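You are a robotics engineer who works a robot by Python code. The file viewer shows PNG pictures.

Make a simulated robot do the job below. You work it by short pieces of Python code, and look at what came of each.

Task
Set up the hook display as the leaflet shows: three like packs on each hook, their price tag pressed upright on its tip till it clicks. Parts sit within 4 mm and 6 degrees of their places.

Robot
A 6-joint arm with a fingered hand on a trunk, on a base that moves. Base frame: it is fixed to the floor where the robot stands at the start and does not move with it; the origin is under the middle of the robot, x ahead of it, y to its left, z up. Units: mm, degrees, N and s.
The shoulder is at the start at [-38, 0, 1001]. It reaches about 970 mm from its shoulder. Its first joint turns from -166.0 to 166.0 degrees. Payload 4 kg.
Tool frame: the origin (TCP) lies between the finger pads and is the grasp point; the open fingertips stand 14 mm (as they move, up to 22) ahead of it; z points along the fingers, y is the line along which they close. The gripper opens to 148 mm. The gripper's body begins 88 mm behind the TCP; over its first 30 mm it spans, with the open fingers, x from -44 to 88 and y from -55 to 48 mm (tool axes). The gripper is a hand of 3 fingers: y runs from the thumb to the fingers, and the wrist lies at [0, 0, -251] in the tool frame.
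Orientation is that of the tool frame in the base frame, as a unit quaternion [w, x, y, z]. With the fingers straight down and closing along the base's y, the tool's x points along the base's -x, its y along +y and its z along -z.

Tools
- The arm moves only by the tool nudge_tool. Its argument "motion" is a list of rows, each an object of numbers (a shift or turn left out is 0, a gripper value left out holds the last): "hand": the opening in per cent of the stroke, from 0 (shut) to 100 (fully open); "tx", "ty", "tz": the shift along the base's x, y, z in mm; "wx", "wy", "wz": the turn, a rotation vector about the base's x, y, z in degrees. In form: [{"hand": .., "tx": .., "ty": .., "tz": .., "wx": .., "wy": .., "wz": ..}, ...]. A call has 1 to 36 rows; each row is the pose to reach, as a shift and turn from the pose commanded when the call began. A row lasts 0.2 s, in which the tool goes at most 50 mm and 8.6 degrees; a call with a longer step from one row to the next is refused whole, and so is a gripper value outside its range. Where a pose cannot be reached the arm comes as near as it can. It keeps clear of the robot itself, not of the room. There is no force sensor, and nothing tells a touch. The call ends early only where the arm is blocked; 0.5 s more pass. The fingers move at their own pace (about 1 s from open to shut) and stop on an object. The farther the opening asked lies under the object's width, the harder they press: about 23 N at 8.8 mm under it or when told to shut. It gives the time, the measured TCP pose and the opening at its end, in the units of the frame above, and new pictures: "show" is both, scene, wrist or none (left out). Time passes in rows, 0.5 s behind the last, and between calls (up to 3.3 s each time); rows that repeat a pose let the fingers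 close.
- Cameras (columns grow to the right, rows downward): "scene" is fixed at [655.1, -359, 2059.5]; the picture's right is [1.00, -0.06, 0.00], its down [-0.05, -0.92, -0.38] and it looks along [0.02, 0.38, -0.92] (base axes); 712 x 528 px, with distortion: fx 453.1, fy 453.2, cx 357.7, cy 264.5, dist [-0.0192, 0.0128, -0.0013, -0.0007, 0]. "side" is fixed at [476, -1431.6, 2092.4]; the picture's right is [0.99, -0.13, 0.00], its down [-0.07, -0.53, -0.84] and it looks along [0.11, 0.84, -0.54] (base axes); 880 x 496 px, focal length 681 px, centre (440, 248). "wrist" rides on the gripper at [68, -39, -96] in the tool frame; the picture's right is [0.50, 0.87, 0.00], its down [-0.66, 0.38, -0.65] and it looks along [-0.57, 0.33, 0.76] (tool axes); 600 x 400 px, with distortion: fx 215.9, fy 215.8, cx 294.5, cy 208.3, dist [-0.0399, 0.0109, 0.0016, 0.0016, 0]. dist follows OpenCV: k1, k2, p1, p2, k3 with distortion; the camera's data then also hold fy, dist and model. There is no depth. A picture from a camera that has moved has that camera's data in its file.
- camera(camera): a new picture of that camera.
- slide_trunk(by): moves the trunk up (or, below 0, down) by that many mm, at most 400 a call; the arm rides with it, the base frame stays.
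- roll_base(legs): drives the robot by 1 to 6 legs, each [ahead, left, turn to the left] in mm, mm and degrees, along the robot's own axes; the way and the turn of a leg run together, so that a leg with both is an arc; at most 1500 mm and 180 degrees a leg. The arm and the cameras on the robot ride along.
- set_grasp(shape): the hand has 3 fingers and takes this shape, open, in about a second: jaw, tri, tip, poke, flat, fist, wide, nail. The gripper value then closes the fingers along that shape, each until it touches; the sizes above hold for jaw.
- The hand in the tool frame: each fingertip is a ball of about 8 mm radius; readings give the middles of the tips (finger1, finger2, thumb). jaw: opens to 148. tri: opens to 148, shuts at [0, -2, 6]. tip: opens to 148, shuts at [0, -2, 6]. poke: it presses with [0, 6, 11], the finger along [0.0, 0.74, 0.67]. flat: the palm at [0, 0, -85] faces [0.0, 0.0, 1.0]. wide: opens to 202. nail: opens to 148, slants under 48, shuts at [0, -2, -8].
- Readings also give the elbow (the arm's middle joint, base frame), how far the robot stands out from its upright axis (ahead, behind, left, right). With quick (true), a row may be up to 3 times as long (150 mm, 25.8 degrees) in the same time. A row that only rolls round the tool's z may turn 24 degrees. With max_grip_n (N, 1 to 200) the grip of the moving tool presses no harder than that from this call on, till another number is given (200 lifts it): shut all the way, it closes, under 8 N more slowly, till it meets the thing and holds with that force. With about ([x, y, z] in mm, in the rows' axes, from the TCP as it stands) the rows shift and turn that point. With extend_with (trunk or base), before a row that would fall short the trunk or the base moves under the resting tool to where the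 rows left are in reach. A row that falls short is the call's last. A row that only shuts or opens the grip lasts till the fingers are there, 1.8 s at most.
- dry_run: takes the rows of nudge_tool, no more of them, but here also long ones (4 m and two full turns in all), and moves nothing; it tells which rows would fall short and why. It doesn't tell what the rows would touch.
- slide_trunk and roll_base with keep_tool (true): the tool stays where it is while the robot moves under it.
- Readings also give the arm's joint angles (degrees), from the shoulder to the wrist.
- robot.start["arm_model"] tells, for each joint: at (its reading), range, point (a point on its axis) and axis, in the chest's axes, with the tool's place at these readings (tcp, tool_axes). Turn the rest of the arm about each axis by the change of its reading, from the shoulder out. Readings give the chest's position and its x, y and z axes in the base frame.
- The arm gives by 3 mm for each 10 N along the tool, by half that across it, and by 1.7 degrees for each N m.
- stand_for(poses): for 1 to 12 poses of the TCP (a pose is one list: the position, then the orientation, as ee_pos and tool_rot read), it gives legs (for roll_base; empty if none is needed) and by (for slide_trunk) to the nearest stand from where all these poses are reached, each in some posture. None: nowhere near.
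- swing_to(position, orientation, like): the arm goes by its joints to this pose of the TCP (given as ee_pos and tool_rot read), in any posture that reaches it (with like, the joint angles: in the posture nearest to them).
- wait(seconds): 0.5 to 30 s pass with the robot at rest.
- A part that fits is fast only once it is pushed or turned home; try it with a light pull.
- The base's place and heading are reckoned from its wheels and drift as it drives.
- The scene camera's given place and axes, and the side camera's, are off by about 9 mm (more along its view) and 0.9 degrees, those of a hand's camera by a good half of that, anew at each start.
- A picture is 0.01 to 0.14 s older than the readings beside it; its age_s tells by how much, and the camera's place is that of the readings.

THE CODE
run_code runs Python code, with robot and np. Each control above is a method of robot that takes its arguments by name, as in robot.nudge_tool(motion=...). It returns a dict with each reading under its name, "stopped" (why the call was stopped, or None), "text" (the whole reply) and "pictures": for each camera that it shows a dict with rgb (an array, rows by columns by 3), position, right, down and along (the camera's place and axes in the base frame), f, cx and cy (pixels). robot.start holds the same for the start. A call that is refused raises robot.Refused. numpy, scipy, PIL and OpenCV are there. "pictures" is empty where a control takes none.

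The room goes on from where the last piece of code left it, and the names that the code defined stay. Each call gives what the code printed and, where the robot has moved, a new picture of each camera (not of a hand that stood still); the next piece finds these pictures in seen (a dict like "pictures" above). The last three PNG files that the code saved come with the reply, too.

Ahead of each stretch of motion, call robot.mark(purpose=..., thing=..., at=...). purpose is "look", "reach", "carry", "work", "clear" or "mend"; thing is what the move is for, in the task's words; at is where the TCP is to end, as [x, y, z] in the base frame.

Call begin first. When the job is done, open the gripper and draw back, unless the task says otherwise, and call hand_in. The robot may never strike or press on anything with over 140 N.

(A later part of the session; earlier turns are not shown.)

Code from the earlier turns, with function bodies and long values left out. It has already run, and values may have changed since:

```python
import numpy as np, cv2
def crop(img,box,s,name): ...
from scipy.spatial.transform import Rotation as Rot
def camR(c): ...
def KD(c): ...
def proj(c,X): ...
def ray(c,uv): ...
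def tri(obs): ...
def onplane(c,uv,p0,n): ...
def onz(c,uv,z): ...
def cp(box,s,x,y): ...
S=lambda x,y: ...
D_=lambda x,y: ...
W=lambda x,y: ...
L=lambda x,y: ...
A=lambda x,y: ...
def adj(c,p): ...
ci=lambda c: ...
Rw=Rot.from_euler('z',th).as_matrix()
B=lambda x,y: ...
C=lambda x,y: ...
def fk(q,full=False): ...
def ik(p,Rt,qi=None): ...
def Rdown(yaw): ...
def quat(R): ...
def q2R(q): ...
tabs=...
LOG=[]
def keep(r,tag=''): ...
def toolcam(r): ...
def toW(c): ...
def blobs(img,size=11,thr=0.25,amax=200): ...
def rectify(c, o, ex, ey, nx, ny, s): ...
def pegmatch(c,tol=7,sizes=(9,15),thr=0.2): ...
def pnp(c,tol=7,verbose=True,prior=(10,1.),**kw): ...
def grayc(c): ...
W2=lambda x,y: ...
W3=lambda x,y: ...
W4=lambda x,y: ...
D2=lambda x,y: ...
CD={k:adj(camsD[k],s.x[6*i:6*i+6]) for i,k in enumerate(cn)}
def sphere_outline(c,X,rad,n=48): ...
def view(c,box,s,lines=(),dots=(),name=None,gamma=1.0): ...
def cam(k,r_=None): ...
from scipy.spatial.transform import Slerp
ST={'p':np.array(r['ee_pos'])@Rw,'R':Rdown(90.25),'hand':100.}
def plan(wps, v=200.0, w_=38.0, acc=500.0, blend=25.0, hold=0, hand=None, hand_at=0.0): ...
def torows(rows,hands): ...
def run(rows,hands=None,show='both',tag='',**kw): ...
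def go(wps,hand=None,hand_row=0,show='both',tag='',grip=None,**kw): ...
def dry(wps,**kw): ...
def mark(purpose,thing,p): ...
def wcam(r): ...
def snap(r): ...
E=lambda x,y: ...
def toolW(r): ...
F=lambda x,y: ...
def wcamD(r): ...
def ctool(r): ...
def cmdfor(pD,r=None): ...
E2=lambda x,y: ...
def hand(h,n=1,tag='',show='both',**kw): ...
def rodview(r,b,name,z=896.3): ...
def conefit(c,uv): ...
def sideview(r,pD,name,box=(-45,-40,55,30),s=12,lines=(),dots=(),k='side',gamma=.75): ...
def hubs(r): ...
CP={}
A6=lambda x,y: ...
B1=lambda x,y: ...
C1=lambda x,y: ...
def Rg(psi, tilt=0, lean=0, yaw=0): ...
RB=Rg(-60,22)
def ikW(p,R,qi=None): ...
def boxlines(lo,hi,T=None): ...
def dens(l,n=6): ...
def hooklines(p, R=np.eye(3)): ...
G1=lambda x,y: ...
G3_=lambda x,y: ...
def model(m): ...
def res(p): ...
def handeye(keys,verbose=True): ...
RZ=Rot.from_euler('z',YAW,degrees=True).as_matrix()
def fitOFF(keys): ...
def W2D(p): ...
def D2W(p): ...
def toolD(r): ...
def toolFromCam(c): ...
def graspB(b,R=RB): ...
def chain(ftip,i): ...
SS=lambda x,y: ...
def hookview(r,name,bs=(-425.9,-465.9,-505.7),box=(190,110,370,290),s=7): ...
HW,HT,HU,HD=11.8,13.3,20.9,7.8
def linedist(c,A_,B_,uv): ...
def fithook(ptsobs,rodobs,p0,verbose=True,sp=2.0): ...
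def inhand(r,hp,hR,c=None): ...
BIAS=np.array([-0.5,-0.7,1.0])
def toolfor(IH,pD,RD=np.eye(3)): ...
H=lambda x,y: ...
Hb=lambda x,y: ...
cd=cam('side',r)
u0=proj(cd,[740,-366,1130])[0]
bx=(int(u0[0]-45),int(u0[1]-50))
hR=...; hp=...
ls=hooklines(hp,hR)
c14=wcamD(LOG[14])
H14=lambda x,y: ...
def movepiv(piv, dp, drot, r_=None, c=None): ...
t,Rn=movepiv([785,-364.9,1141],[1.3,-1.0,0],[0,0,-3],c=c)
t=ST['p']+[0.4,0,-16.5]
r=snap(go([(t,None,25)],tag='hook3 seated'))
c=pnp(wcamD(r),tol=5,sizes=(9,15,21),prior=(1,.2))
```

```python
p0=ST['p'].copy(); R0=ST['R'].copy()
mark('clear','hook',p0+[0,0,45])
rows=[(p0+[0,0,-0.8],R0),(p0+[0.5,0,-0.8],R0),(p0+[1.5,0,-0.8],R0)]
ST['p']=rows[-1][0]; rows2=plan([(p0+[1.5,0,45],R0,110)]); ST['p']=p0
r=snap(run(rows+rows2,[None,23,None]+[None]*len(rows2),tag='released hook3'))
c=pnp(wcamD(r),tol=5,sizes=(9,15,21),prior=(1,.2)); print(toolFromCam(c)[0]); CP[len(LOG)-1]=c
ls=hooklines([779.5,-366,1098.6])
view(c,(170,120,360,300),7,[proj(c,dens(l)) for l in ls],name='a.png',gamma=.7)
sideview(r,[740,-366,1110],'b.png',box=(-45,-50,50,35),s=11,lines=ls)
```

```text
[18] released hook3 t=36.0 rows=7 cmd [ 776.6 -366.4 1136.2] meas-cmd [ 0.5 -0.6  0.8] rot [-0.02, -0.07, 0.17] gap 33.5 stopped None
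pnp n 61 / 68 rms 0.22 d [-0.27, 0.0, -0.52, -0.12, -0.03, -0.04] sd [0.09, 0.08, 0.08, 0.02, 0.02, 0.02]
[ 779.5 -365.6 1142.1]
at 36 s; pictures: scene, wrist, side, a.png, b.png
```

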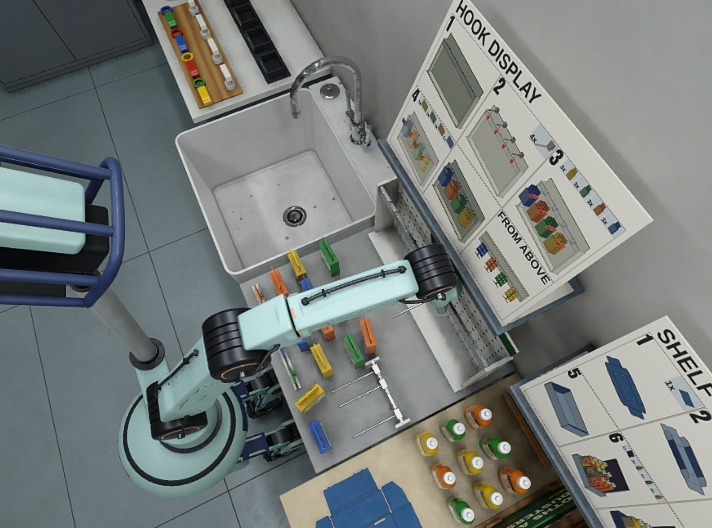

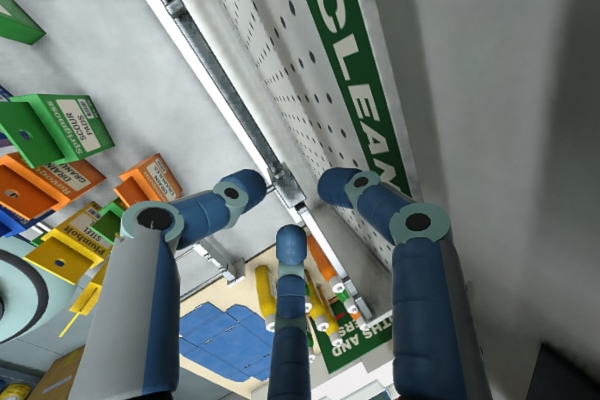

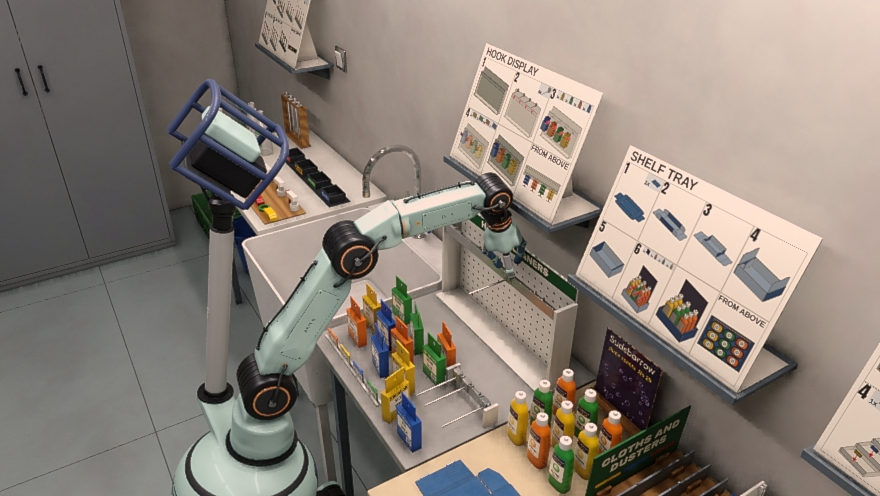

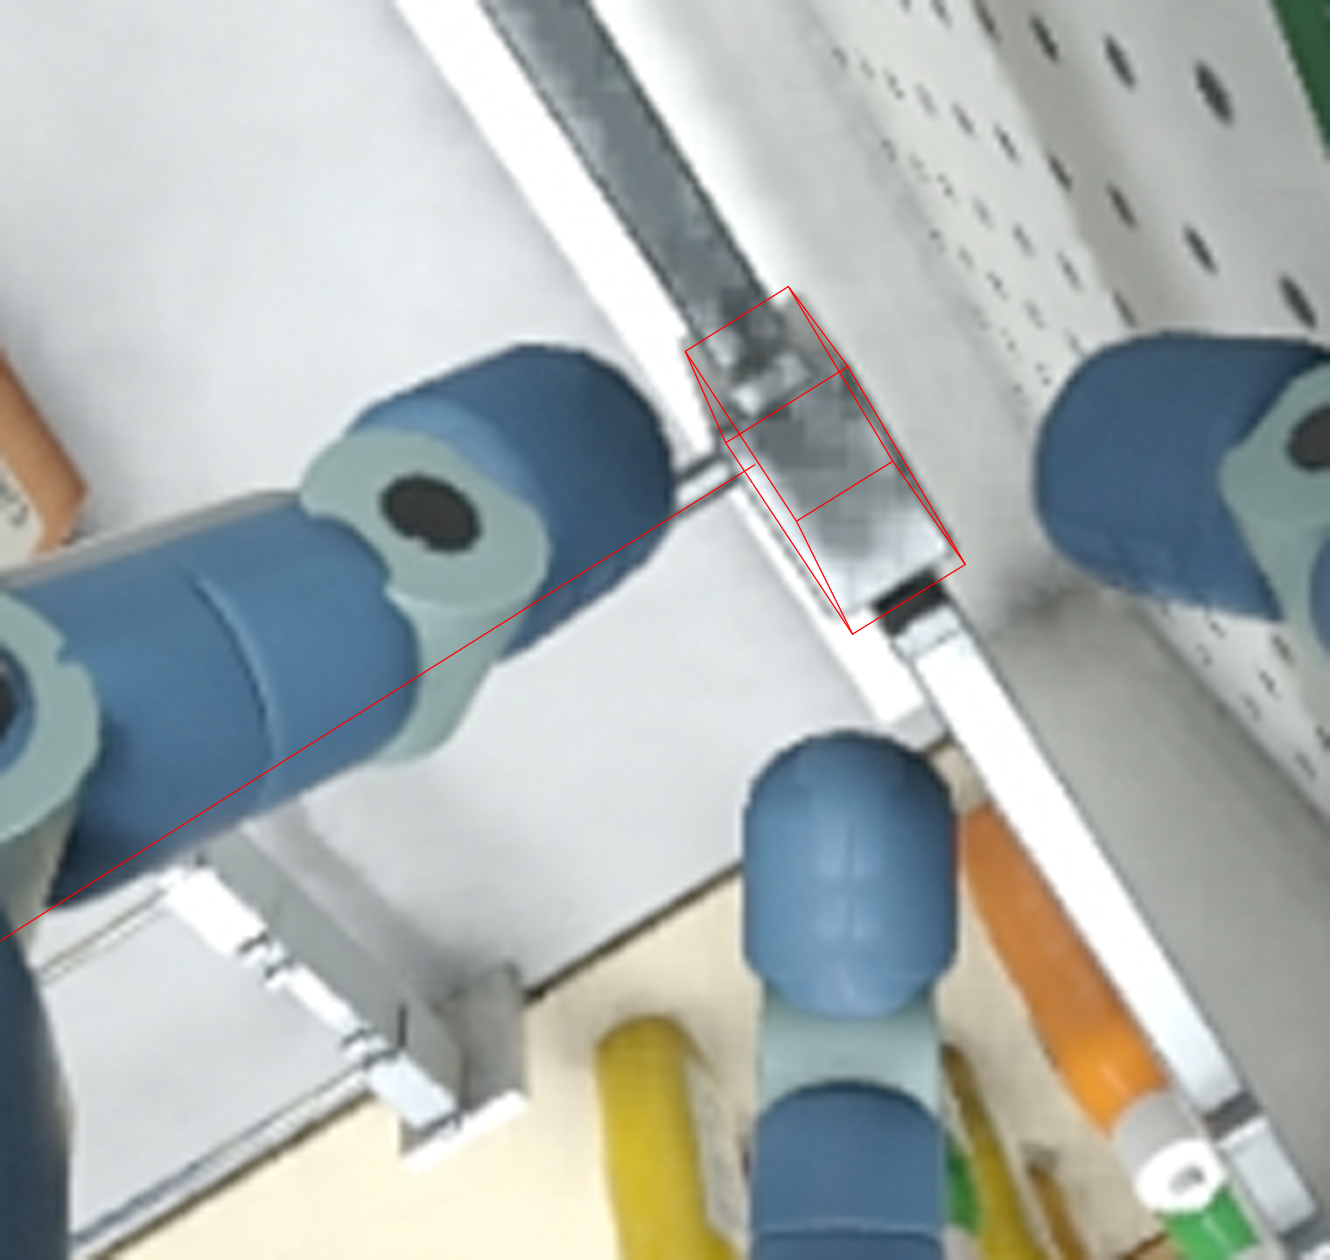

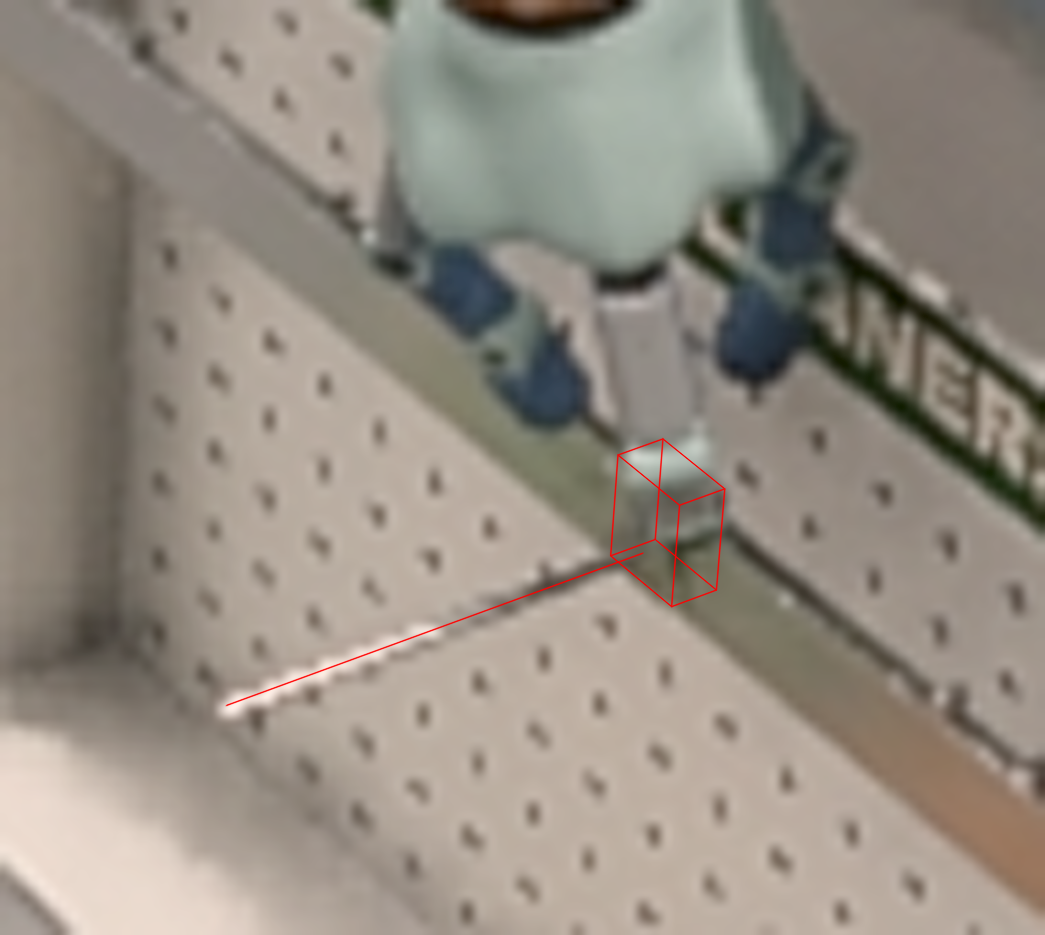

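```python
def fingerpts(r_,i,ztip=None):
    ang=[np.pi/6,5*np.pi/6,-np.pi/2][i]; e=np.array([np.cos(ang),np.sin(ang),0]); Z=np.array([0,0,1.])
    zt=np.interp(r_,[10,22],[2.5,6]) if ztip is None else ztip
    if i==2: rd,zd=np.interp(r_,[10,26.5,82],[22.5,36,75.8]),-14.5
    else: rd,zd=np.interp(r_,[10,24,82],[28,41,76]),-11.5
    rp=np.interp(r_,[10,26.5,82],[44,54.2,64.5]); zp=np.interp(r_,[10,26.5,82],[-39,-42,-48])
    return np.array([e*r_+Z*zt,e*rd+Z*zd,e*rp+Z*zp,e*36-Z*88]),[8.3,10,11.5,11]
def handspheres(rs):
    rs=np.broadcast_to(rs,3); P_=[];Rr=[];N=[]
    for i in range(3):
        ch_,rad=fingerpts(rs[i],i)
        for j in range(3):
            for s_ in np.linspace(0,1,7)[:-1]: P_.append(ch_[j]+(ch_[j+1]-ch_[j])*s_); Rr.append(rad[j]+(rad[j+1]-rad[j])*s_); N.append(['f1','f2','th'][i])
    for p_,r_,n_ in [([0,0,-118],46,'palm'),([30,17,-108],20,'palm'),([-30,17,-108],20,'palm'),([0,-35,-108],20,'palm'),([0,0,-160],39,'roll'),([0,0,-185],39,'roll'),([0,0,-210],44,'roll'),([79,-44,-103],17,'cam'),([58,-33,-113],10,'cam')]:
        P_.append(np.array(p_,float));Rr.append(r_);N.append(n_)
    return np.array(P_),np.array(Rr,float),np.array(N)
def armspheres(pD,R):
    q,e=ikW(D2W(pD),R,[0,10,0,80,0,70,-np.degrees(np.arctan2(R[1,1],R[0,1]))]); r_=LOG[-1]; Rc=Rw.T@np.array(r_['chest axes']).T; pc=np.array(r_['chest position'])@Rw
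    _,_,js=fk(q,True); js=[W2D(Rc@j+pc) for j in js]; wr=pD-251*R[:,2]; fo=js[3]-wr
    ax=np.cross(fo,R[:,2]); ax/=np.linalg.norm(ax)
    P_=[wr+ax*s_ for s_ in (-25,0,25)]+[wr+fo*s_ for s_ in np.linspace(.2,1,5)]
    return np.array(P_),np.array([48,43,48]+[45]*5,float),np.array(['wrist']*3+['fore']*5),q,e
def obox(c_,half,yaw=0): return ('b',np.array(c_,float),np.array(half,float),Rot.from_euler('z',yaw,degrees=True).as_matrix())
def abox(lo,hi): lo,hi=np.array(lo,float),np.array(hi,float); return obox((lo+hi)/2,abs(hi-lo)/2)
def ocap(a_,b_,r_): return ('c',np.array(a_,float),np.array(b_,float),r_)
def sdist(o,P_):
    if o[0]=='b':
        q=abs((P_-o[1])@o[3])-o[2]; return np.linalg.norm(np.maximum(q,0),axis=1)+np.minimum(q.max(1),0)
    d=o[2]-o[1]; t_=np.clip((P_-o[1])@d/(d@d),0,1); return np.linalg.norm(P_-o[1]-t_[:,None]*d,axis=1)-o[3]
OB={'table':abox([357,-579,820],[900,-33,854]),'shelf':abox([757,-520,1318],[920,-88,1340]),'leaflet':('b',np.array([818,-304,1482.]),np.array([3,214,152.]),Rot.from_euler('y',19.5,degrees=True).as_matrix()),
'rail':abox([783,-550,1087],[789,-62,1116]),'panel':abox([837,-556,860],[845,-56,1163]),'sideL':abox([776,-63,860],[840,-55,1121]),'sideR':abox([776,-557,860],[840,-549,1121]),
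'srail':abox([593.5,-566,888],[600,-406,919]),'endL':abox([576,-406,854],[616,-398,915]),'endR':abox([576,-573.5,854],[616,-565.5,915])}
HB={1:-425.9,2:-465.9,3:-505.7,4:-545.3}
def addhook(n,root):
    OB['sad'+n]=abox(np.array(root)+[0,-12,-8],np.array(root)+[13.4,12,21]); OB['rod'+n]=ocap(root,np.array(root)+[-115,0,-.7],2)
for k in (1,2,4): addhook('S%d'%k,[589.2,HB[k],897.1])
addhook('D3',[779.5,-366,1097.3])
PK={}
for k,(p_,q_) in tabs.items():
    a_=onz(CD['sc'],S(*p_),988.7); b_=onz(CD['sc'],S(*q_),988.7); d=a_-b_; PK[k]=[(a_+b_)/2,np.degrees(np.arctan2(-d[0],d[1]))]
def addpack(k):
    c_,yw=PK[k]; OB['body'+k]=obox([c_[0],c_[1],901.5],[12.5,36,47.5],yw); OB['tab'+k]=obox([c_[0],c_[1],969],[1.5,29,20],yw)
for k in PK: addpack(k)
for i,(u_,v_) in enumerate([(806,1095),(915,1033),(1023,976),(990,1172),(1100,1110)]):
    x=tri([(CD['sc'],S(u_,v_)),(CD['sd'],D_(*[(882,812),(979,768),(1072,727),(1068,852),(1163,803)][i]))])[0]; OB['bottle%d'%i]=ocap([x[0],x[1],860],[x[0],x[1],x[2]-20],27); print(x)
def clear(pD,R,rs,skip=(),arm=False,extra=None,n=3):
    P_,Rr,N=handspheres(rs)
    if extra is not None: P_=np.vstack([P_,extra[0]]);Rr=np.r_[Rr,extra[1]];N=np.r_[N,['held']*len(extra[1])]
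    P_=P_@R.T+pD
    if arm: a1,a2,a3,q,e=armspheres(pD,R); P_=np.vstack([P_,a1]);Rr=np.r_[Rr,a2];N=np.r_[N,a3]
    out=[]
    for k,o in OB.items():
        if k in skip: continue
        d=sdist(o,P_)-Rr; j=d.argmin(); out.append((round(float(d[j]),1),k,str(N[j])))
    return sorted(out)[:n]
def pathclear(wps,rs,skip=(),extra=None,arm=True,n=5,**kw):
    rows=plan(wps,**kw); best={}; prev=(ST['p'],ST['R'])
    for i,(p,R) in enumerate(rows):
        for pp,a_ in (((prev[0]+p)/2,False),(p,arm)):
            for d,k,n_ in clear(W2D(pp)+BIAS,R,rs,skip,a_,extra,6):
                if k not in best or d<best[k][0]: best[k]=(d,k,n_,i)
        prev=(p,R)
    return sorted(best.values())[:n],len(rows)
print('check vs. the contact seen:',clear(np.array([587,-506.8,903.1]),RB,[24,20.3,25.7]))
def closedB(b,R):
    # grasp pose that worked on hook 3, turned about the rod
    ch=R@np.array([np.cos(np.pi/6),.5,0]) 
    return ch
for lean in (0,-10,-20):
    R=Rg(-60,22,lean); Q=Rot.from_euler('x',-lean,degrees=True).as_matrix(); g=np.array([589.2,HB[2],897.1])+Q@[-1.5,0,-2.2]
    print('hook2',lean,clear(g+Q@[2,0,0.8],R,23.5),clear(g,R,[21,10,10],skip=('sadS2','rodS2')))
for lean in (-25,-35,-45):
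    R=Rg(-60,22,lean); Q=Rot.from_euler('x',-lean,degrees=True).as_matrix(); g=np.array([589.2,HB[1],897.1])+Q@[-1.5,0,-2.2]
    print('hook1',lean,'closed',clear(g,R,[21,10,10],skip=('sadS1','rodS1','sadS2','rodS2')))
    for sh in (0,4,8,11): print('    open shift',sh,clear(g+Q@[2,0,0.8]+[0,-sh,0],R,23.5,skip=('sadS2','rodS2')))
```

```text
[ 622.9 -637.3 1005. ]
[ 693.8 -635.8 1002.4]
[ 764.2 -635.9 1000.6]
[ 693.6 -714.6 1003.6]
[ 763.9 -714.  1004.8]
check vs. the contact seen: [(-0.5, 'rodS4', 'f2'), (3.2, 'srail', 'f1'), (3.5, 'rodS2', 'th')]
hook2 0 [(0.3, 'rodS1', 'th'), (2.8, 'sadS2', 'f1'), (3.4, 'sadS1', 'th')] [(1.0, 'srail', 'f1'), (7.1, 'rodS1', 'th'), (8.6, 'sadS1', 'th')]
hook2 -10 [(1.8, 'sadS1', 'th'), (2.8, 'sadS2', 'f1'), (3.6, 'rodS1', 'th')] [(1.0, 'srail', 'f1'), (9.0, 'sadS1', 'th'), (11.8, 'rodS1', 'th')]
hook2 -20 [(1.3, 'sadS1', 'th'), (2.8, 'sadS2', 'f1'), (4.1, 'srail', 'th')] [(1.0, 'srail', 'f1'), (9.5, 'sadS1', 'th'), (15.5, 'rodS1', 'th')]
hook1 -25 closed [(-3.4, 'endL', 'th'), (-3.3, 'bodyG3', 'th'), (1.0, 'srail', 'f1')]
    open shift 0 [(-11.6, 'endL', 'th'), (-8.3, 'bodyG3', 'th'), (2.8, 'sadS1', 'f1')]
    open shift 4 [(-8.4, 'endL', 'th'), (-4.9, 'bodyG3', 'th'), (2.6, 'sadS1', 'th')]
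    open shift 8 [(-4.7, 'endL', 'th'), (-1.0, 'bodyG3', 'th'), (0.5, 'sadS1', 'th')]
    open shift 11 [(-1.7, 'endL', 'th'), (-0.1, 'sadS1', 'th'), (1.9, 'bodyG3', 'th')]
hook1 -35 closed [(-1.3, 'endL', 'th'), (1.0, 'srail', 'f1'), (3.9, 'bodyG3', 'th')]
    open shift 0 [(-11.6, 'endL', 'th'), (-1.0, 'bodyG3', 'th'), (2.8, 'sadS1', 'f1')]
    open shift 4 [(-7.6, 'endL', 'th'), (2.6, 'sadS1', 'th'), (3.0, 'bodyG3', 'th')]
    open shift 8 [(-3.6, 'endL', 'th'), (0.4, 'sadS1', 'th'), (4.1, 'srail', 'th')]
    open shift 11 [(-0.6, 'endL', 'th'), (-0.2, 'sadS1', 'th'), (2.1, 'rodS1', 'th')]
hook1 -45 closed [(1.0, 'endL', 'th'), (1.0, 'srail', 'f1'), (11.6, 'bodyG3', 'th')]
    open shift 0 [(-10.8, 'endL', 'th'), (2.7, 'bodyG3', 'th'), (2.8, 'sadS1', 'f1')]
    open shift 4 [(-6.8, 'endL', 'th'), (2.1, 'sadS1', 'th'), (4.1, 'srail', 'th')]
    open shift 8 [(-2.8, 'endL', 'th'), (0.2, 'sadS1', 'th'), (4.1, 'srail', 'th')]
    open shift 11 [(-0.2, 'sadS1', 'th'), (0.2, 'endL', 'th'), (2.8, 'rodS1', 'th')]
at 36 s; pictures: none, as the robot has not moved
```

```python
def cmdD(pD): return D2W(np.array(pD,float)-BIAS)
def Qx(lean): return Rot.from_euler('x',-lean,degrees=True).as_matrix()
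R2=Rg(-60,23,-10); Q=Qx(-10); root=np.array([589.2,HB[2],897.1])
g2=root+Q@[-1.5,0,-2.4]; ap=g2+Q@[3,0,1.0]
wps=[(cmdD([720,-420,1150]),Slerp([0,1],Rot.from_matrix([ST['R'],R2]))(0.3).as_matrix()),(cmdD([615,-472,1040]),R2),(cmdD(ap+Q@[1,0,45]),R2),(cmdD(ap),R2,55)]
print(pathclear(wps,25,blend=25)); print(dry(wps))
mark('reach','hook',cmdD(g2))
r=snap(go(wps,tag='at hook2',blend=25))
print(toolD(r)[0]-ap,r['fingertips'])
hookview(r,'a.png',bs=(HB[1],HB[2]))
```

```text
([(0.4, 'shelf', 'roll', 0), (0.7, 'sadS1', 'th', 14), (1.2, 'sadS2', 'th', 11), (2.1, 'srail', 'f2', 10), (2.3, 'rodS1', 'th', 14)], 15)
every row is in reach
fingertips at the last pose, as now bent (base frame): [[749.0, -189.0, 895.0], [723.0, -219.0, 876.0], [707.0, -180.0, 884.0]]
[19] at hook2 t=39.4 rows=15 cmd [ 587.2 -467.2  889.6] meas-cmd [ 0.8 -0.5  0.7] rot [0.33, 0.13, 0.33] gap 33.5 stopped None
[ 0.9  0.1 -0.2] [[22.4, 12.9, 6.4], [-21.2, 12.3, 6.2], [0.2, -25.4, 6.1]]
tips D [[617.9, -466.2, 899.7], [582.8, -484.6, 881.4], [582.5, -441.9, 889.1]]
at 39 s; pictures: scene, wrist, side, a.png
```

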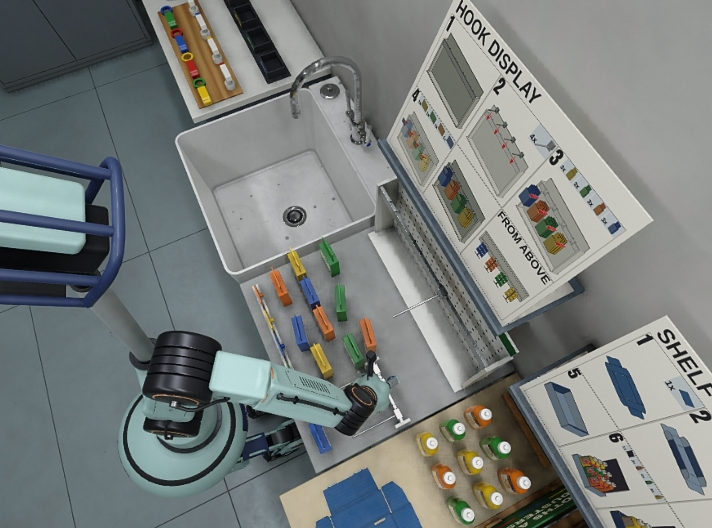

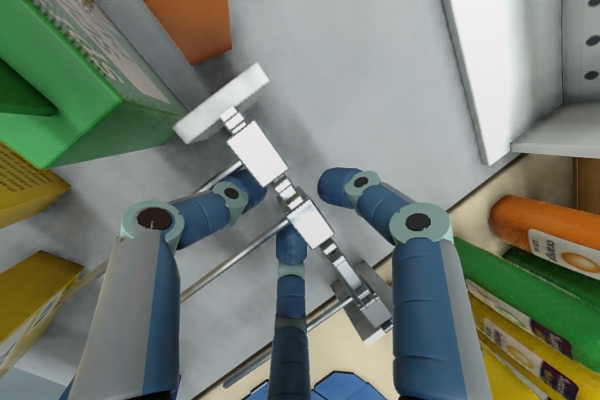

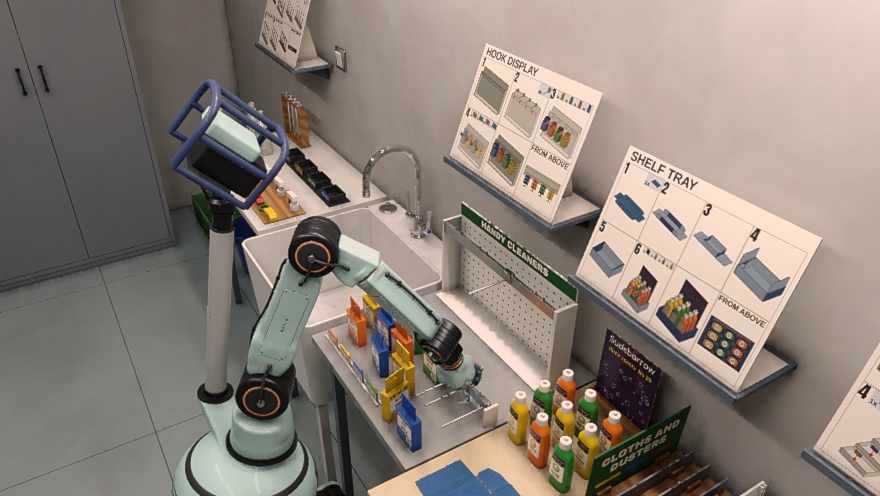

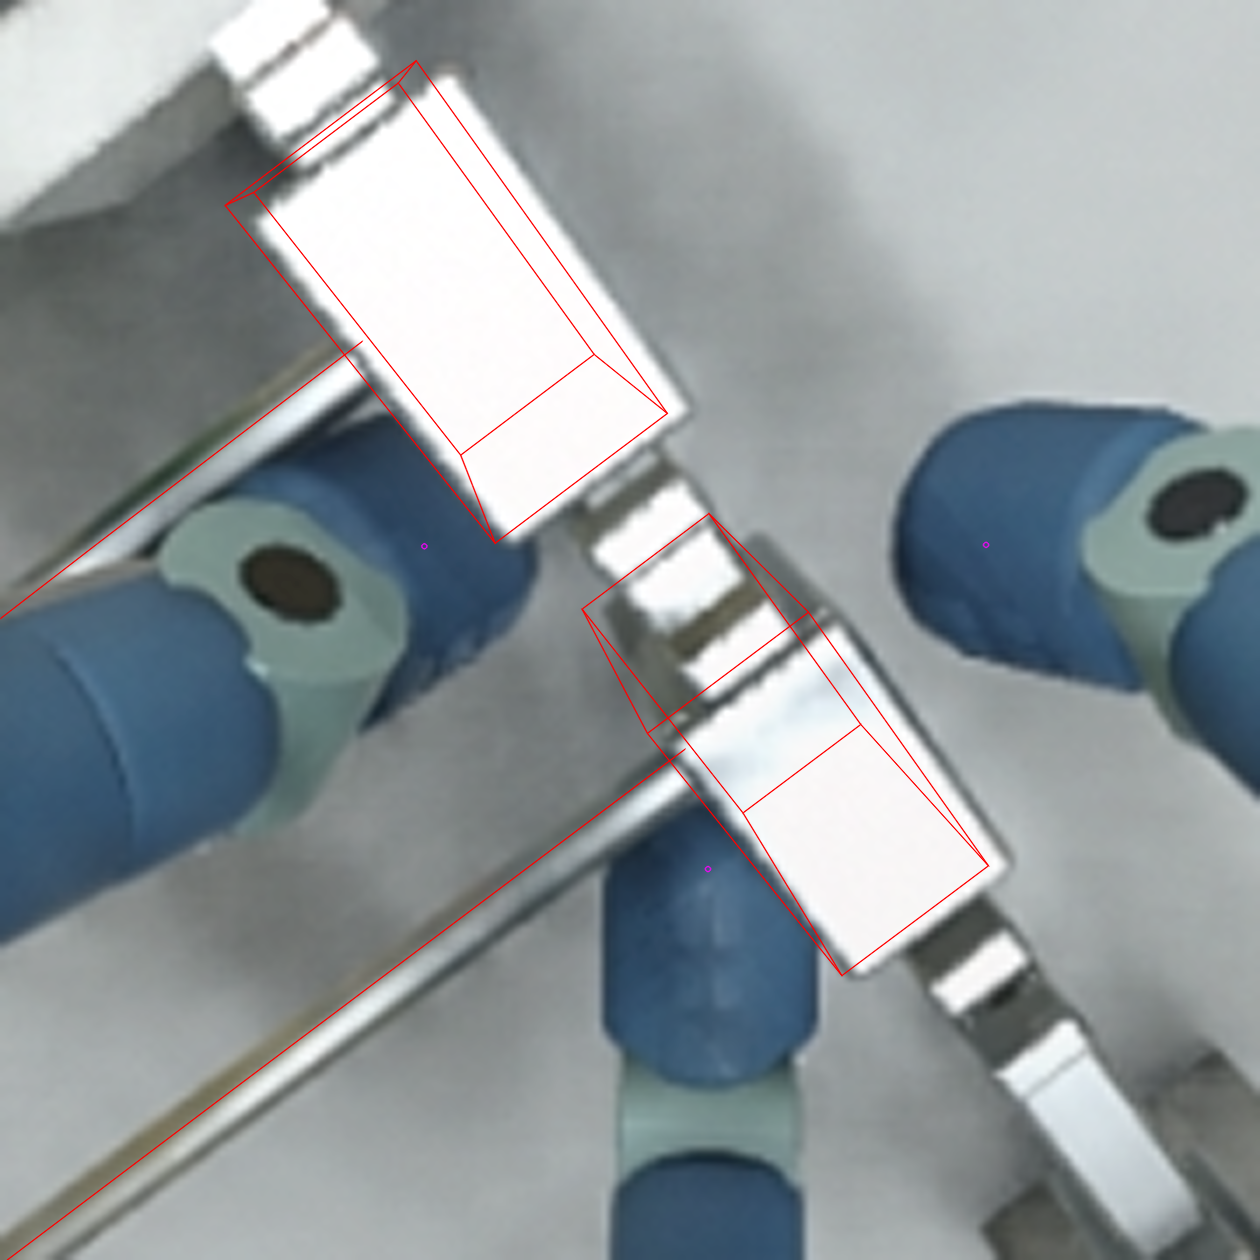

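```python
p0=ST['p'].copy(); t=cmdD(g2+[0.8,-0.3,0])
r=run([((p0+t)/2,R2),(t,R2),(t,R2),(t,R2)],[18,12,0,None],tag='grip hook2',max_grip_n=14)
print(toolD(r)[0]-g2,r['fingertips'])
dev=toolD(r)[0]-W2D(t)-BIAS
if 18<r['finger_gap']<30 and np.linalg.norm(dev)<3:
    mark('carry','hook',cmdD([778,-246,1097]))
    r=snap(go([(t+[0.5*dev[0],0,6],None,30),(t+[0.5*dev[0],0,45],None,60)],tag='lift hook2',blend=3))
print(toolD(r)[0],r['fingertips'])
c=wcamD(r); ls=hooklines(root+[0,0,45])
view(c,(170,150,360,330),7,[proj(c,dens(l)) for l in ls],name='a.png',gamma=.9)
bx=sideview(r,[540,-466,940],'b.png',box=(-45,-40,50,35),s=13,lines=ls)
```

```text
[20] grip hook2 t=41.1 rows=4 cmd [ 585.  -467.4  888.6] meas-cmd [ 0.2 -1.1  0.1] rot [0.13, 0.03, 0.12] gap 13.7 stopped None
[ 1.2 -0.5 -0.3] [[14.5, 9.1, 3.7], [-5.0, 3.2, 2.0], [-0.1, -7.8, 4.1]]
[ 588.9 -465.9  894.4] [[14.5, 9.1, 3.7], [-5.0, 3.2, 2.0], [-0.1, -7.8, 4.1]]
Traceback (most recent call last):
  File "code52", line 12, in <module>
    bx=sideview(r,[540,-466,940],'b.png',box=(-45,-40,50,35),s=13,lines=ls)
  File "code31", line 7, in sideview
    cd=cam(k,r); u=proj(cd,pD)[0]; b=(int(u[0]+box[0]),int(u[1]+box[1]),int(u[0]+box[0])+box[2]-box[0],int(u[1]+box[1])+box[3]-box[1])
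  File "code17", line 3, in cam
    c=dict(CD['sc' if k=='scene' else 'sd']); c['rgb']=(r_['pictures'] if r_ else seen)[k]['rgb']; return c
                                                       ~~~~~~~~~~~~~~~~~~~~~~~~~~~~~~~~^^^
KeyError: 'side'
at 41 s; pictures: scene, wrist, side, a.png
```

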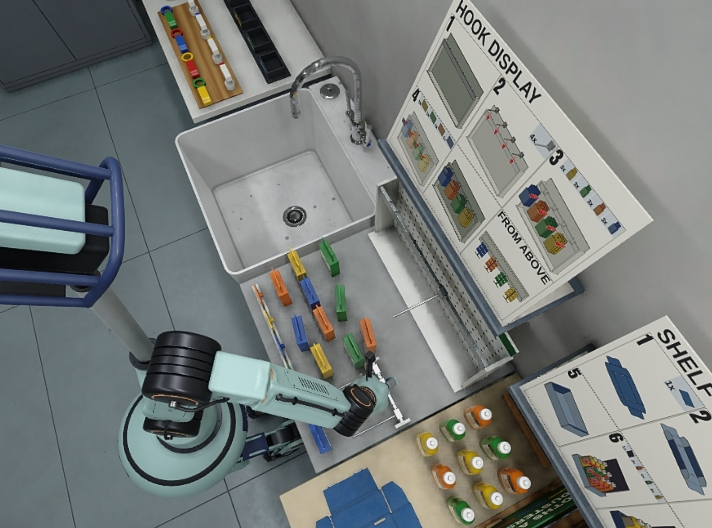

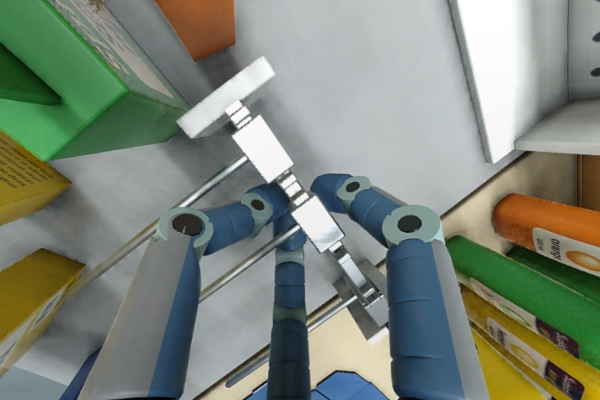

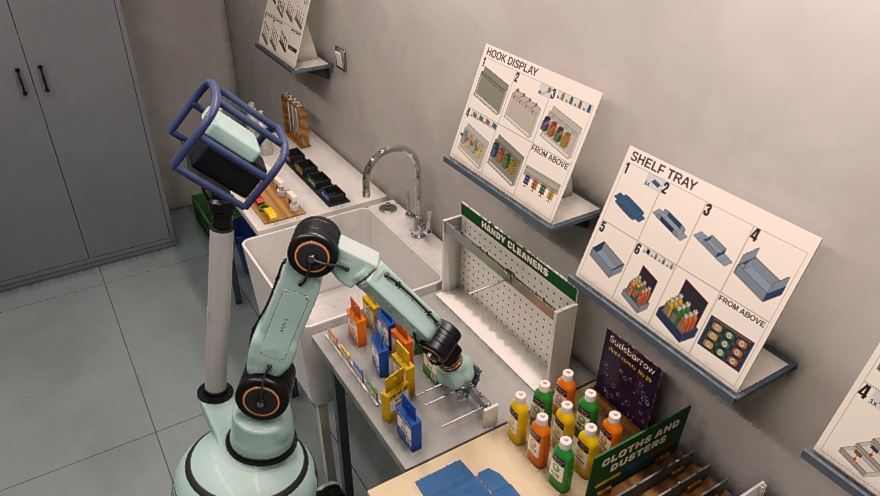

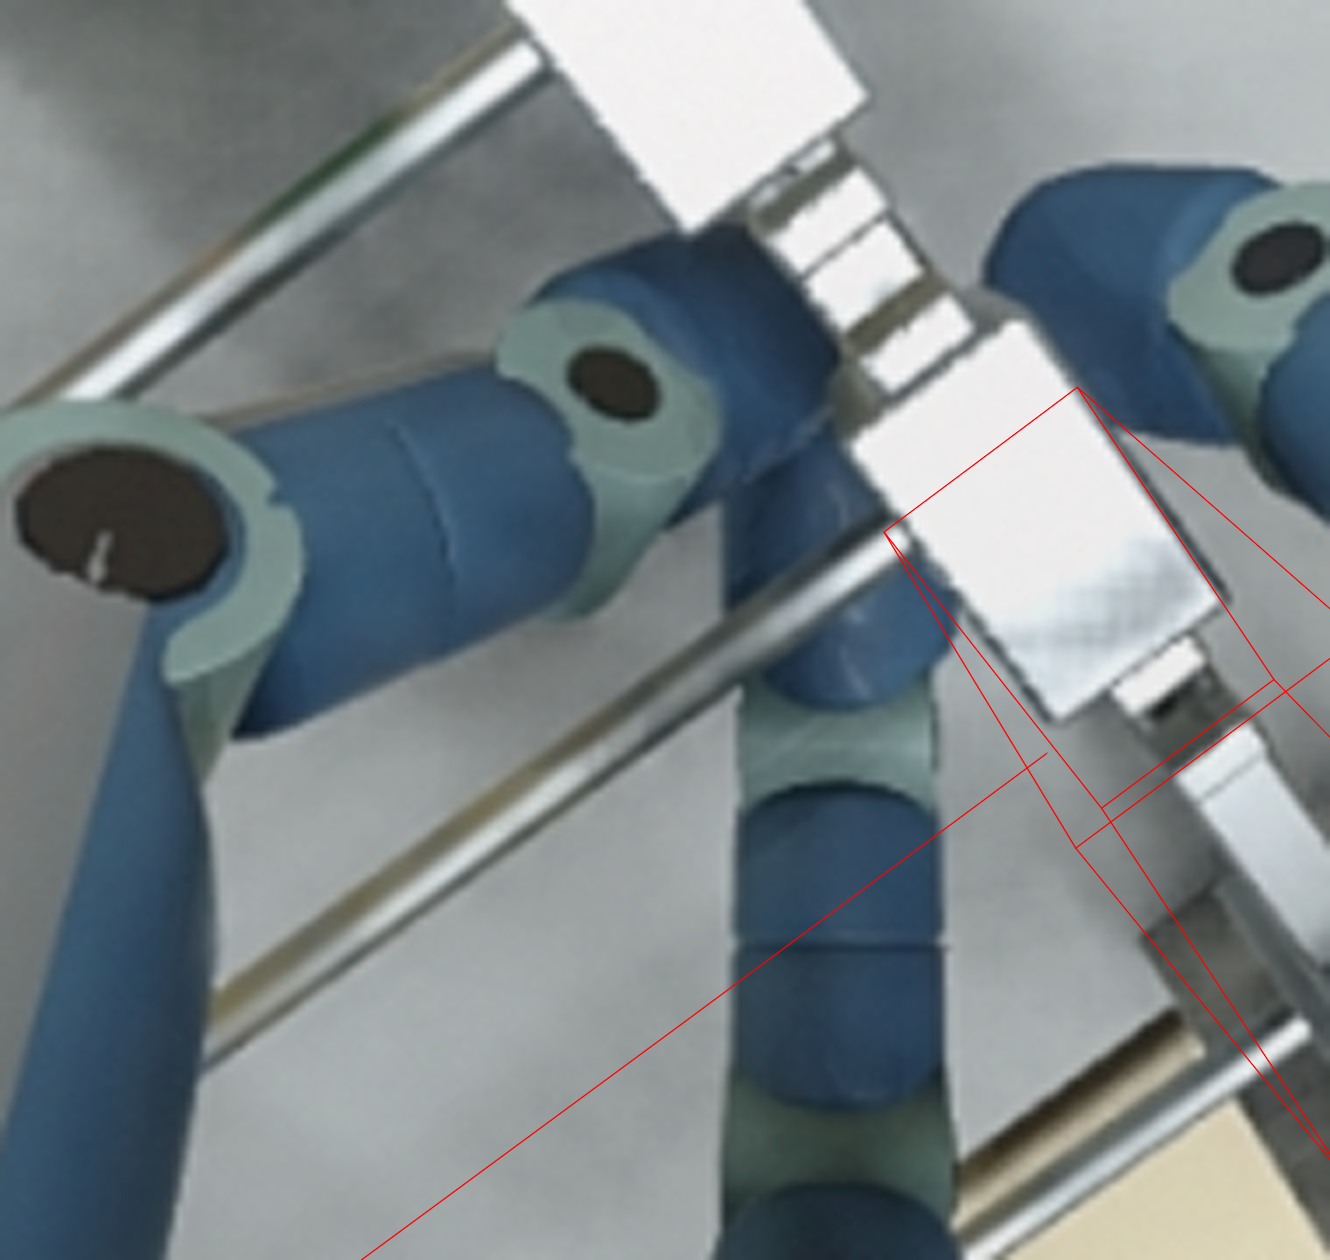

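```python
mark('mend','hook',cmdD(g2))
p0=ST['p'].copy(); a1=cmdD(root+Q@[-1.0,0,4.0])
r=run([(p0,R2),(a1,R2),(a1,R2)],[23,None,None],tag='reopen hook2')
print(toolD(r)[0],r['fingertips'])
hookview(r,'b.png',bs=(HB[1],HB[2]))
t=cmdD(root+Q@[-2.5,0,-0.6])
r=snap(run([((a1+t)/2,R2),(t,R2),(t,R2)],[19,13,None],tag='half close hook2'))
print(toolD(r)[0],r['fingertips'])
hookview(r,'a.png',bs=(HB[1],HB[2]))
```

```text
[21] reopen hook2 t=42.5 rows=3 cmd [ 584.7 -468.2  894.9] meas-cmd [-0.7 -2.9  0.1] rot [0.13, 0.03, 0.12] gap 35.1 stopped None
[ 587.4 -467.4  901.3] [[22.3, 13.0, 6.2], [-22.2, 12.8, 5.9], [0.2, -25.3, 5.6]]
tips D [[613.6, -468.3, 905.6], [578.0, -487.4, 887.1], [578.2, -444.0, 895.3]]
[22] half close hook2 t=43.6 rows=3 cmd [ 583.2 -467.4  890.4] meas-cmd [ 1.9 -2.2  0.8] rot [0.13, 0.03, 0.12] gap 23.9 stopped None
[ 587.9 -466.7  896.7] [[17.8, 10.4, 6.0], [-11.6, 6.0, 3.0], [-0.4, -15.1, 4.0]]
tips D [[609.2, -467.3, 899.2], [582.5, -476.5, 889.3], [582.2, -452.8, 892.3]]
at 44 s; pictures: scene, wrist, side, b.png, a.png
```

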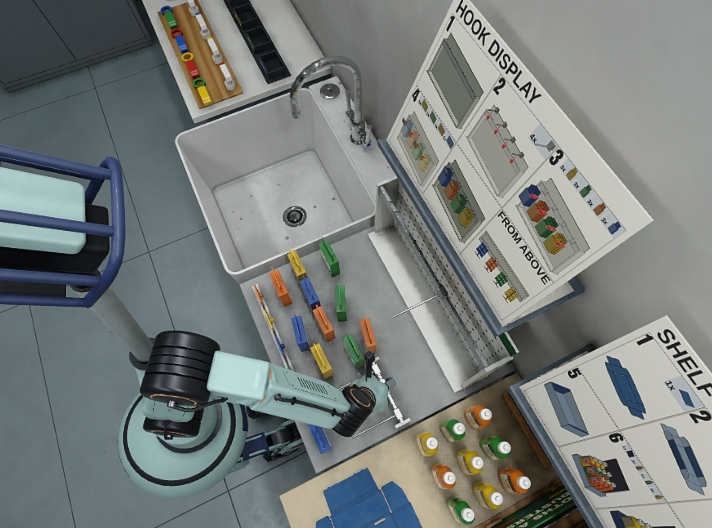

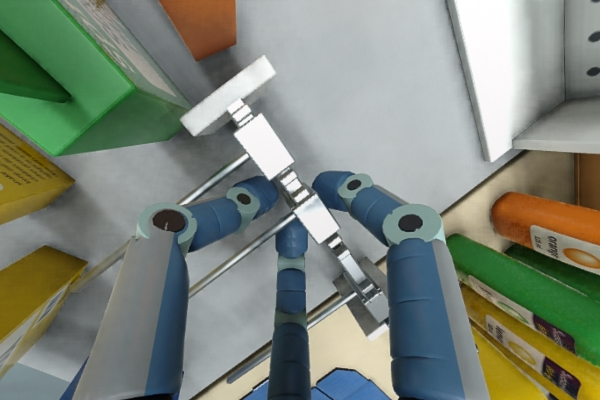

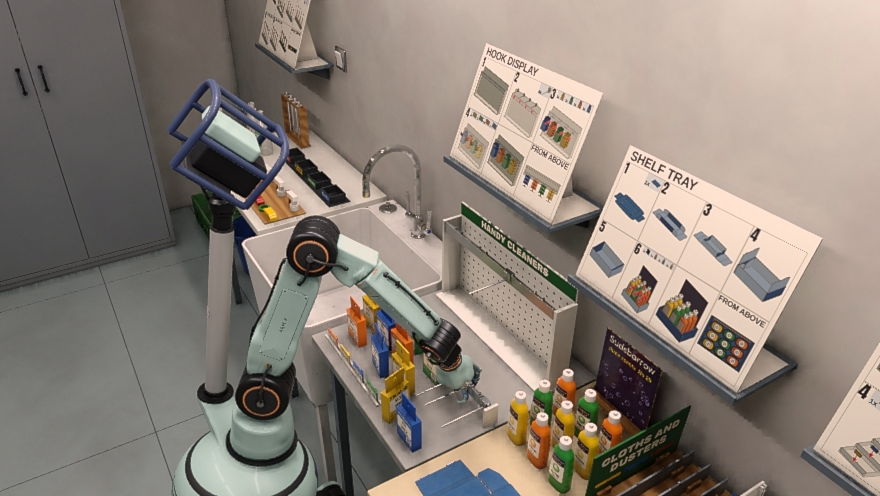

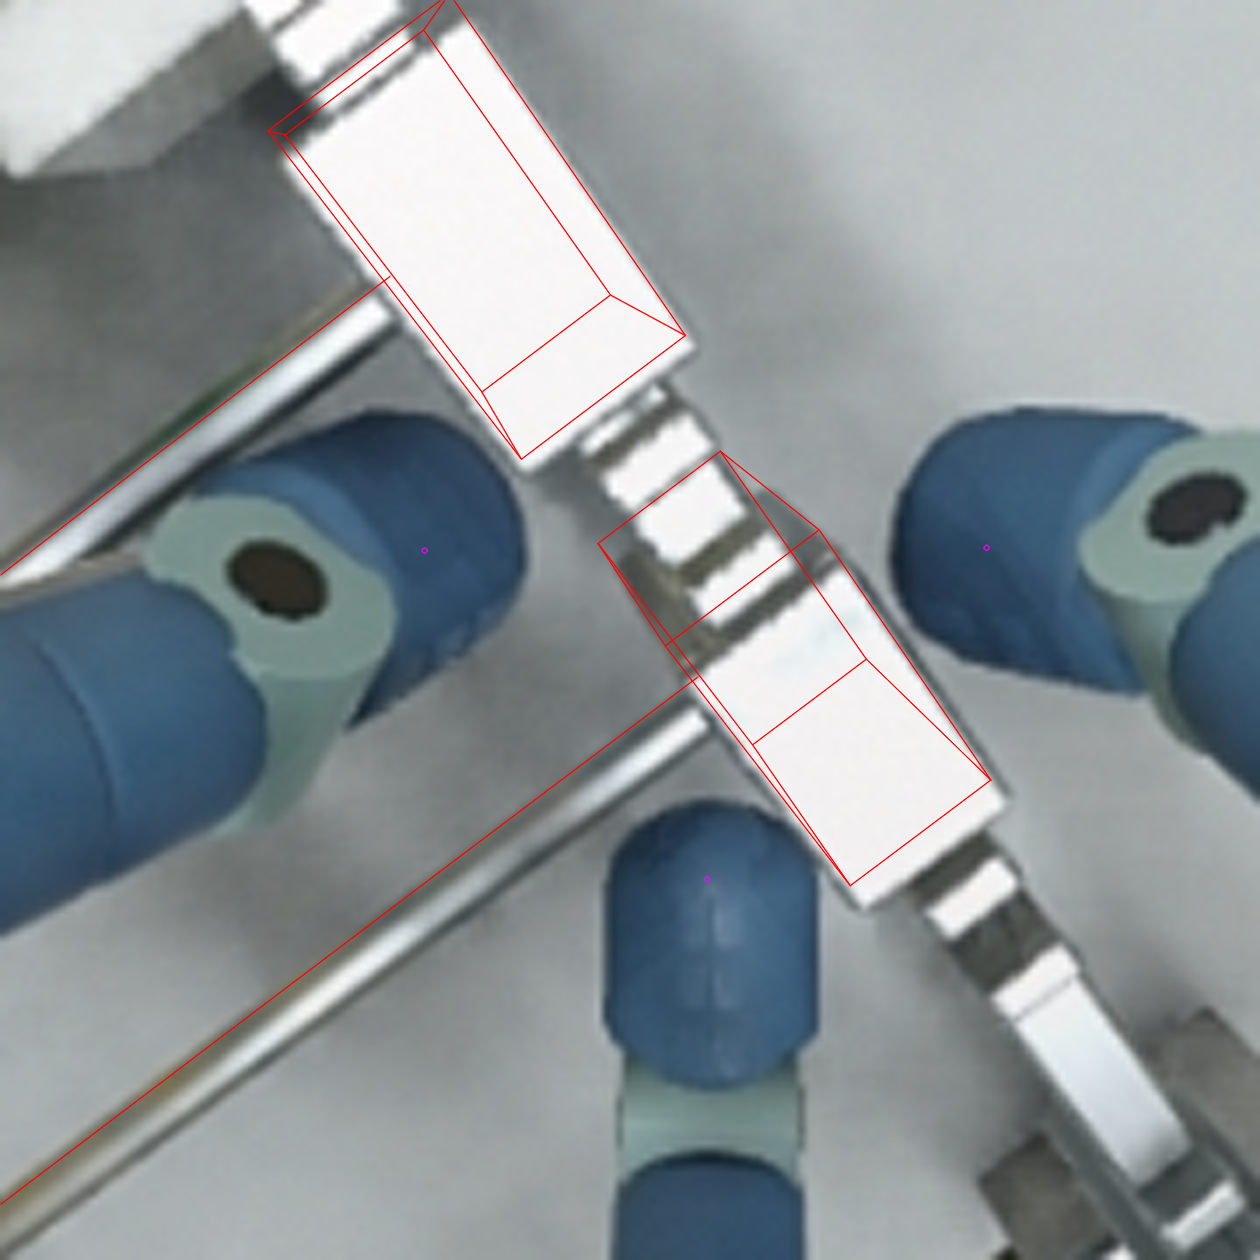

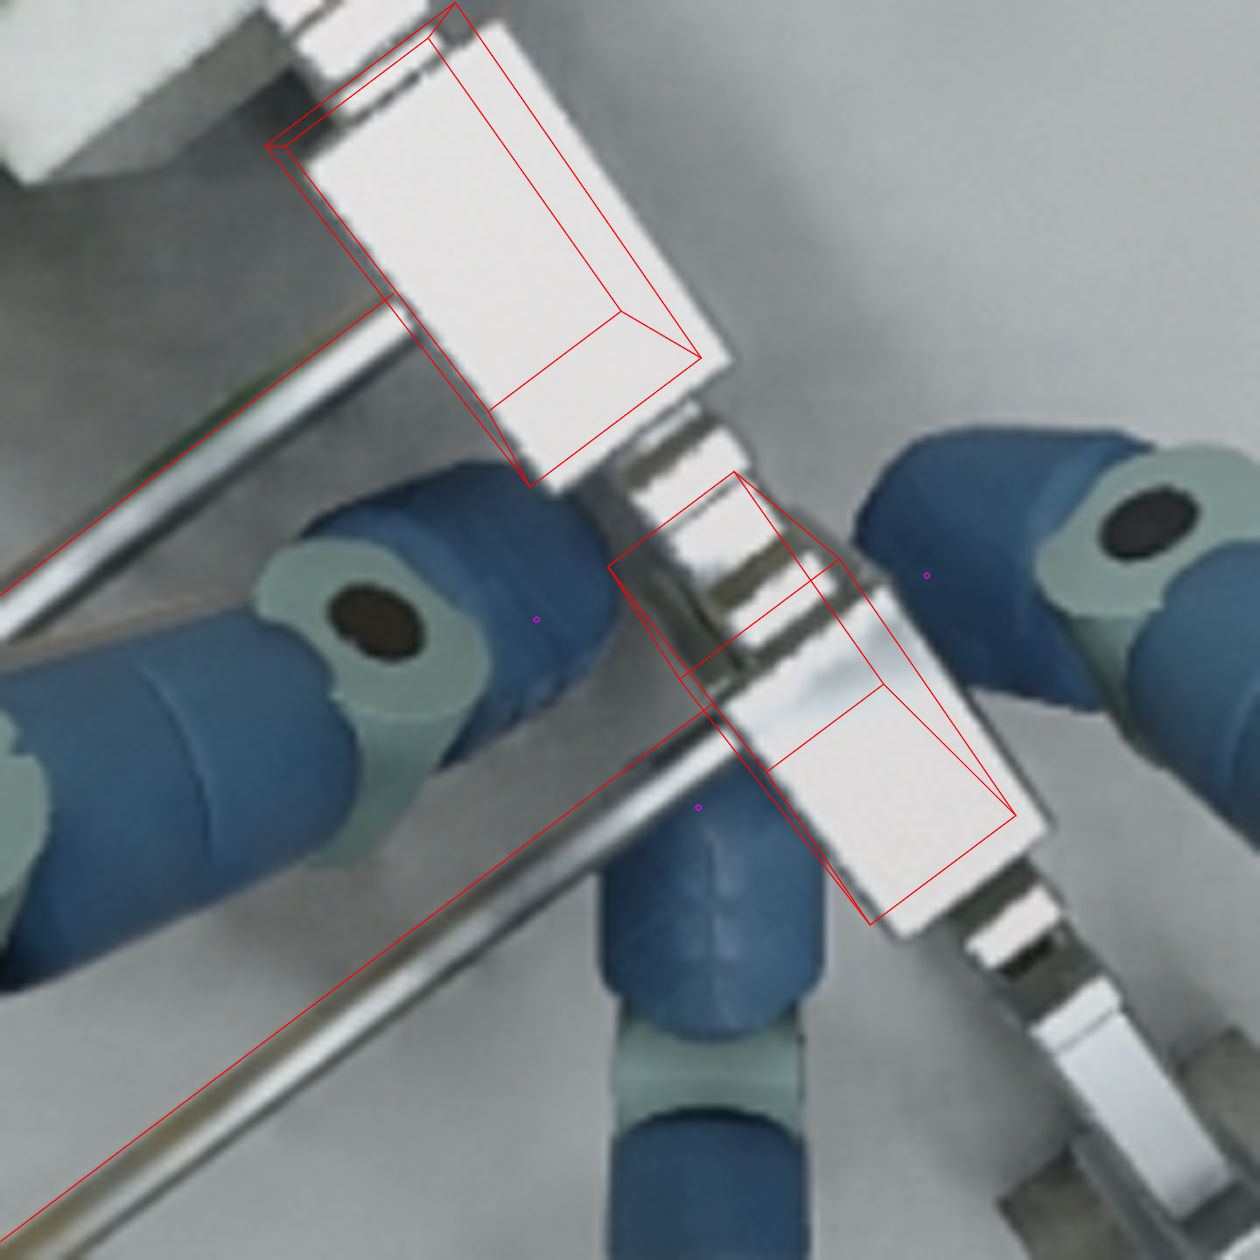

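```python
p0=ST['p'].copy(); t=p0+[0.8,-1.8,0.3]
r=snap(run([(t,R2),(t,R2),(t,R2)],[None,0,None],tag='grip hook2',max_grip_n=14))
print(toolD(r)[0]-g2,r['fingertips'])
hookview(r,'c.png',bs=(HB[1],HB[2]))
dev=toolD(r)[0]-W2D(t)-BIAS; print(dev)
if 19.5<r['finger_gap']<30 and np.linalg.norm(dev)<3.5:
    mark('carry','hook',cmdD([778,-246,1097]))
    r=snap(go([(t+[0.7*dev[0],0,6],None,30),(t+[0.7*dev[0],0,45],None,60)],tag='lift hook2',blend=3))
    print(toolD(r)[0],r['fingertips'])
    c=wcamD(r); ls=hooklines(root+[0,0,45])
    view(c,(170,150,360,330),7,[proj(c,dens(l)) for l in ls],name='a.png',gamma=.9)
    bx=sideview(r,[540,-466,940],'b.png',box=(-45,-40,50,35),s=13,lines=ls)
```

```text
[23] grip hook2 t=44.3 rows=3 cmd [ 584.  -469.2  890.7] meas-cmd [ 1.4 -0.3  0.5] rot [0.13, 0.03, 0.12] gap 21.8 stopped None
[ 1.4 -1.2  2.3] [[17.7, 9.4, 6.1], [-7.5, 2.6, 0.5], [-0.2, -10.0, 1.7]]
tips D [[609.9, -466.3, 899.4], [584.5, -472.1, 893.6], [585.0, -457.6, 895.1]]
[1.6 0.9 0.3]
[24] lift hook2 t=45.8 rows=5 cmd [ 585.1 -469.2  935.7] meas-cmd [ 0.3 -1.5  0.3] rot [0.18, 0.05, -0.13] gap 21.0 stopped None
[ 588.9 -467.6  941.5] [[17.2, 9.3, 5.9], [-9.7, 0.5, 2.4], [-0.8, -12.4, 2.9]]
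at 46 s; pictures: scene, wrist, side, c.png, a.png, b.png
```

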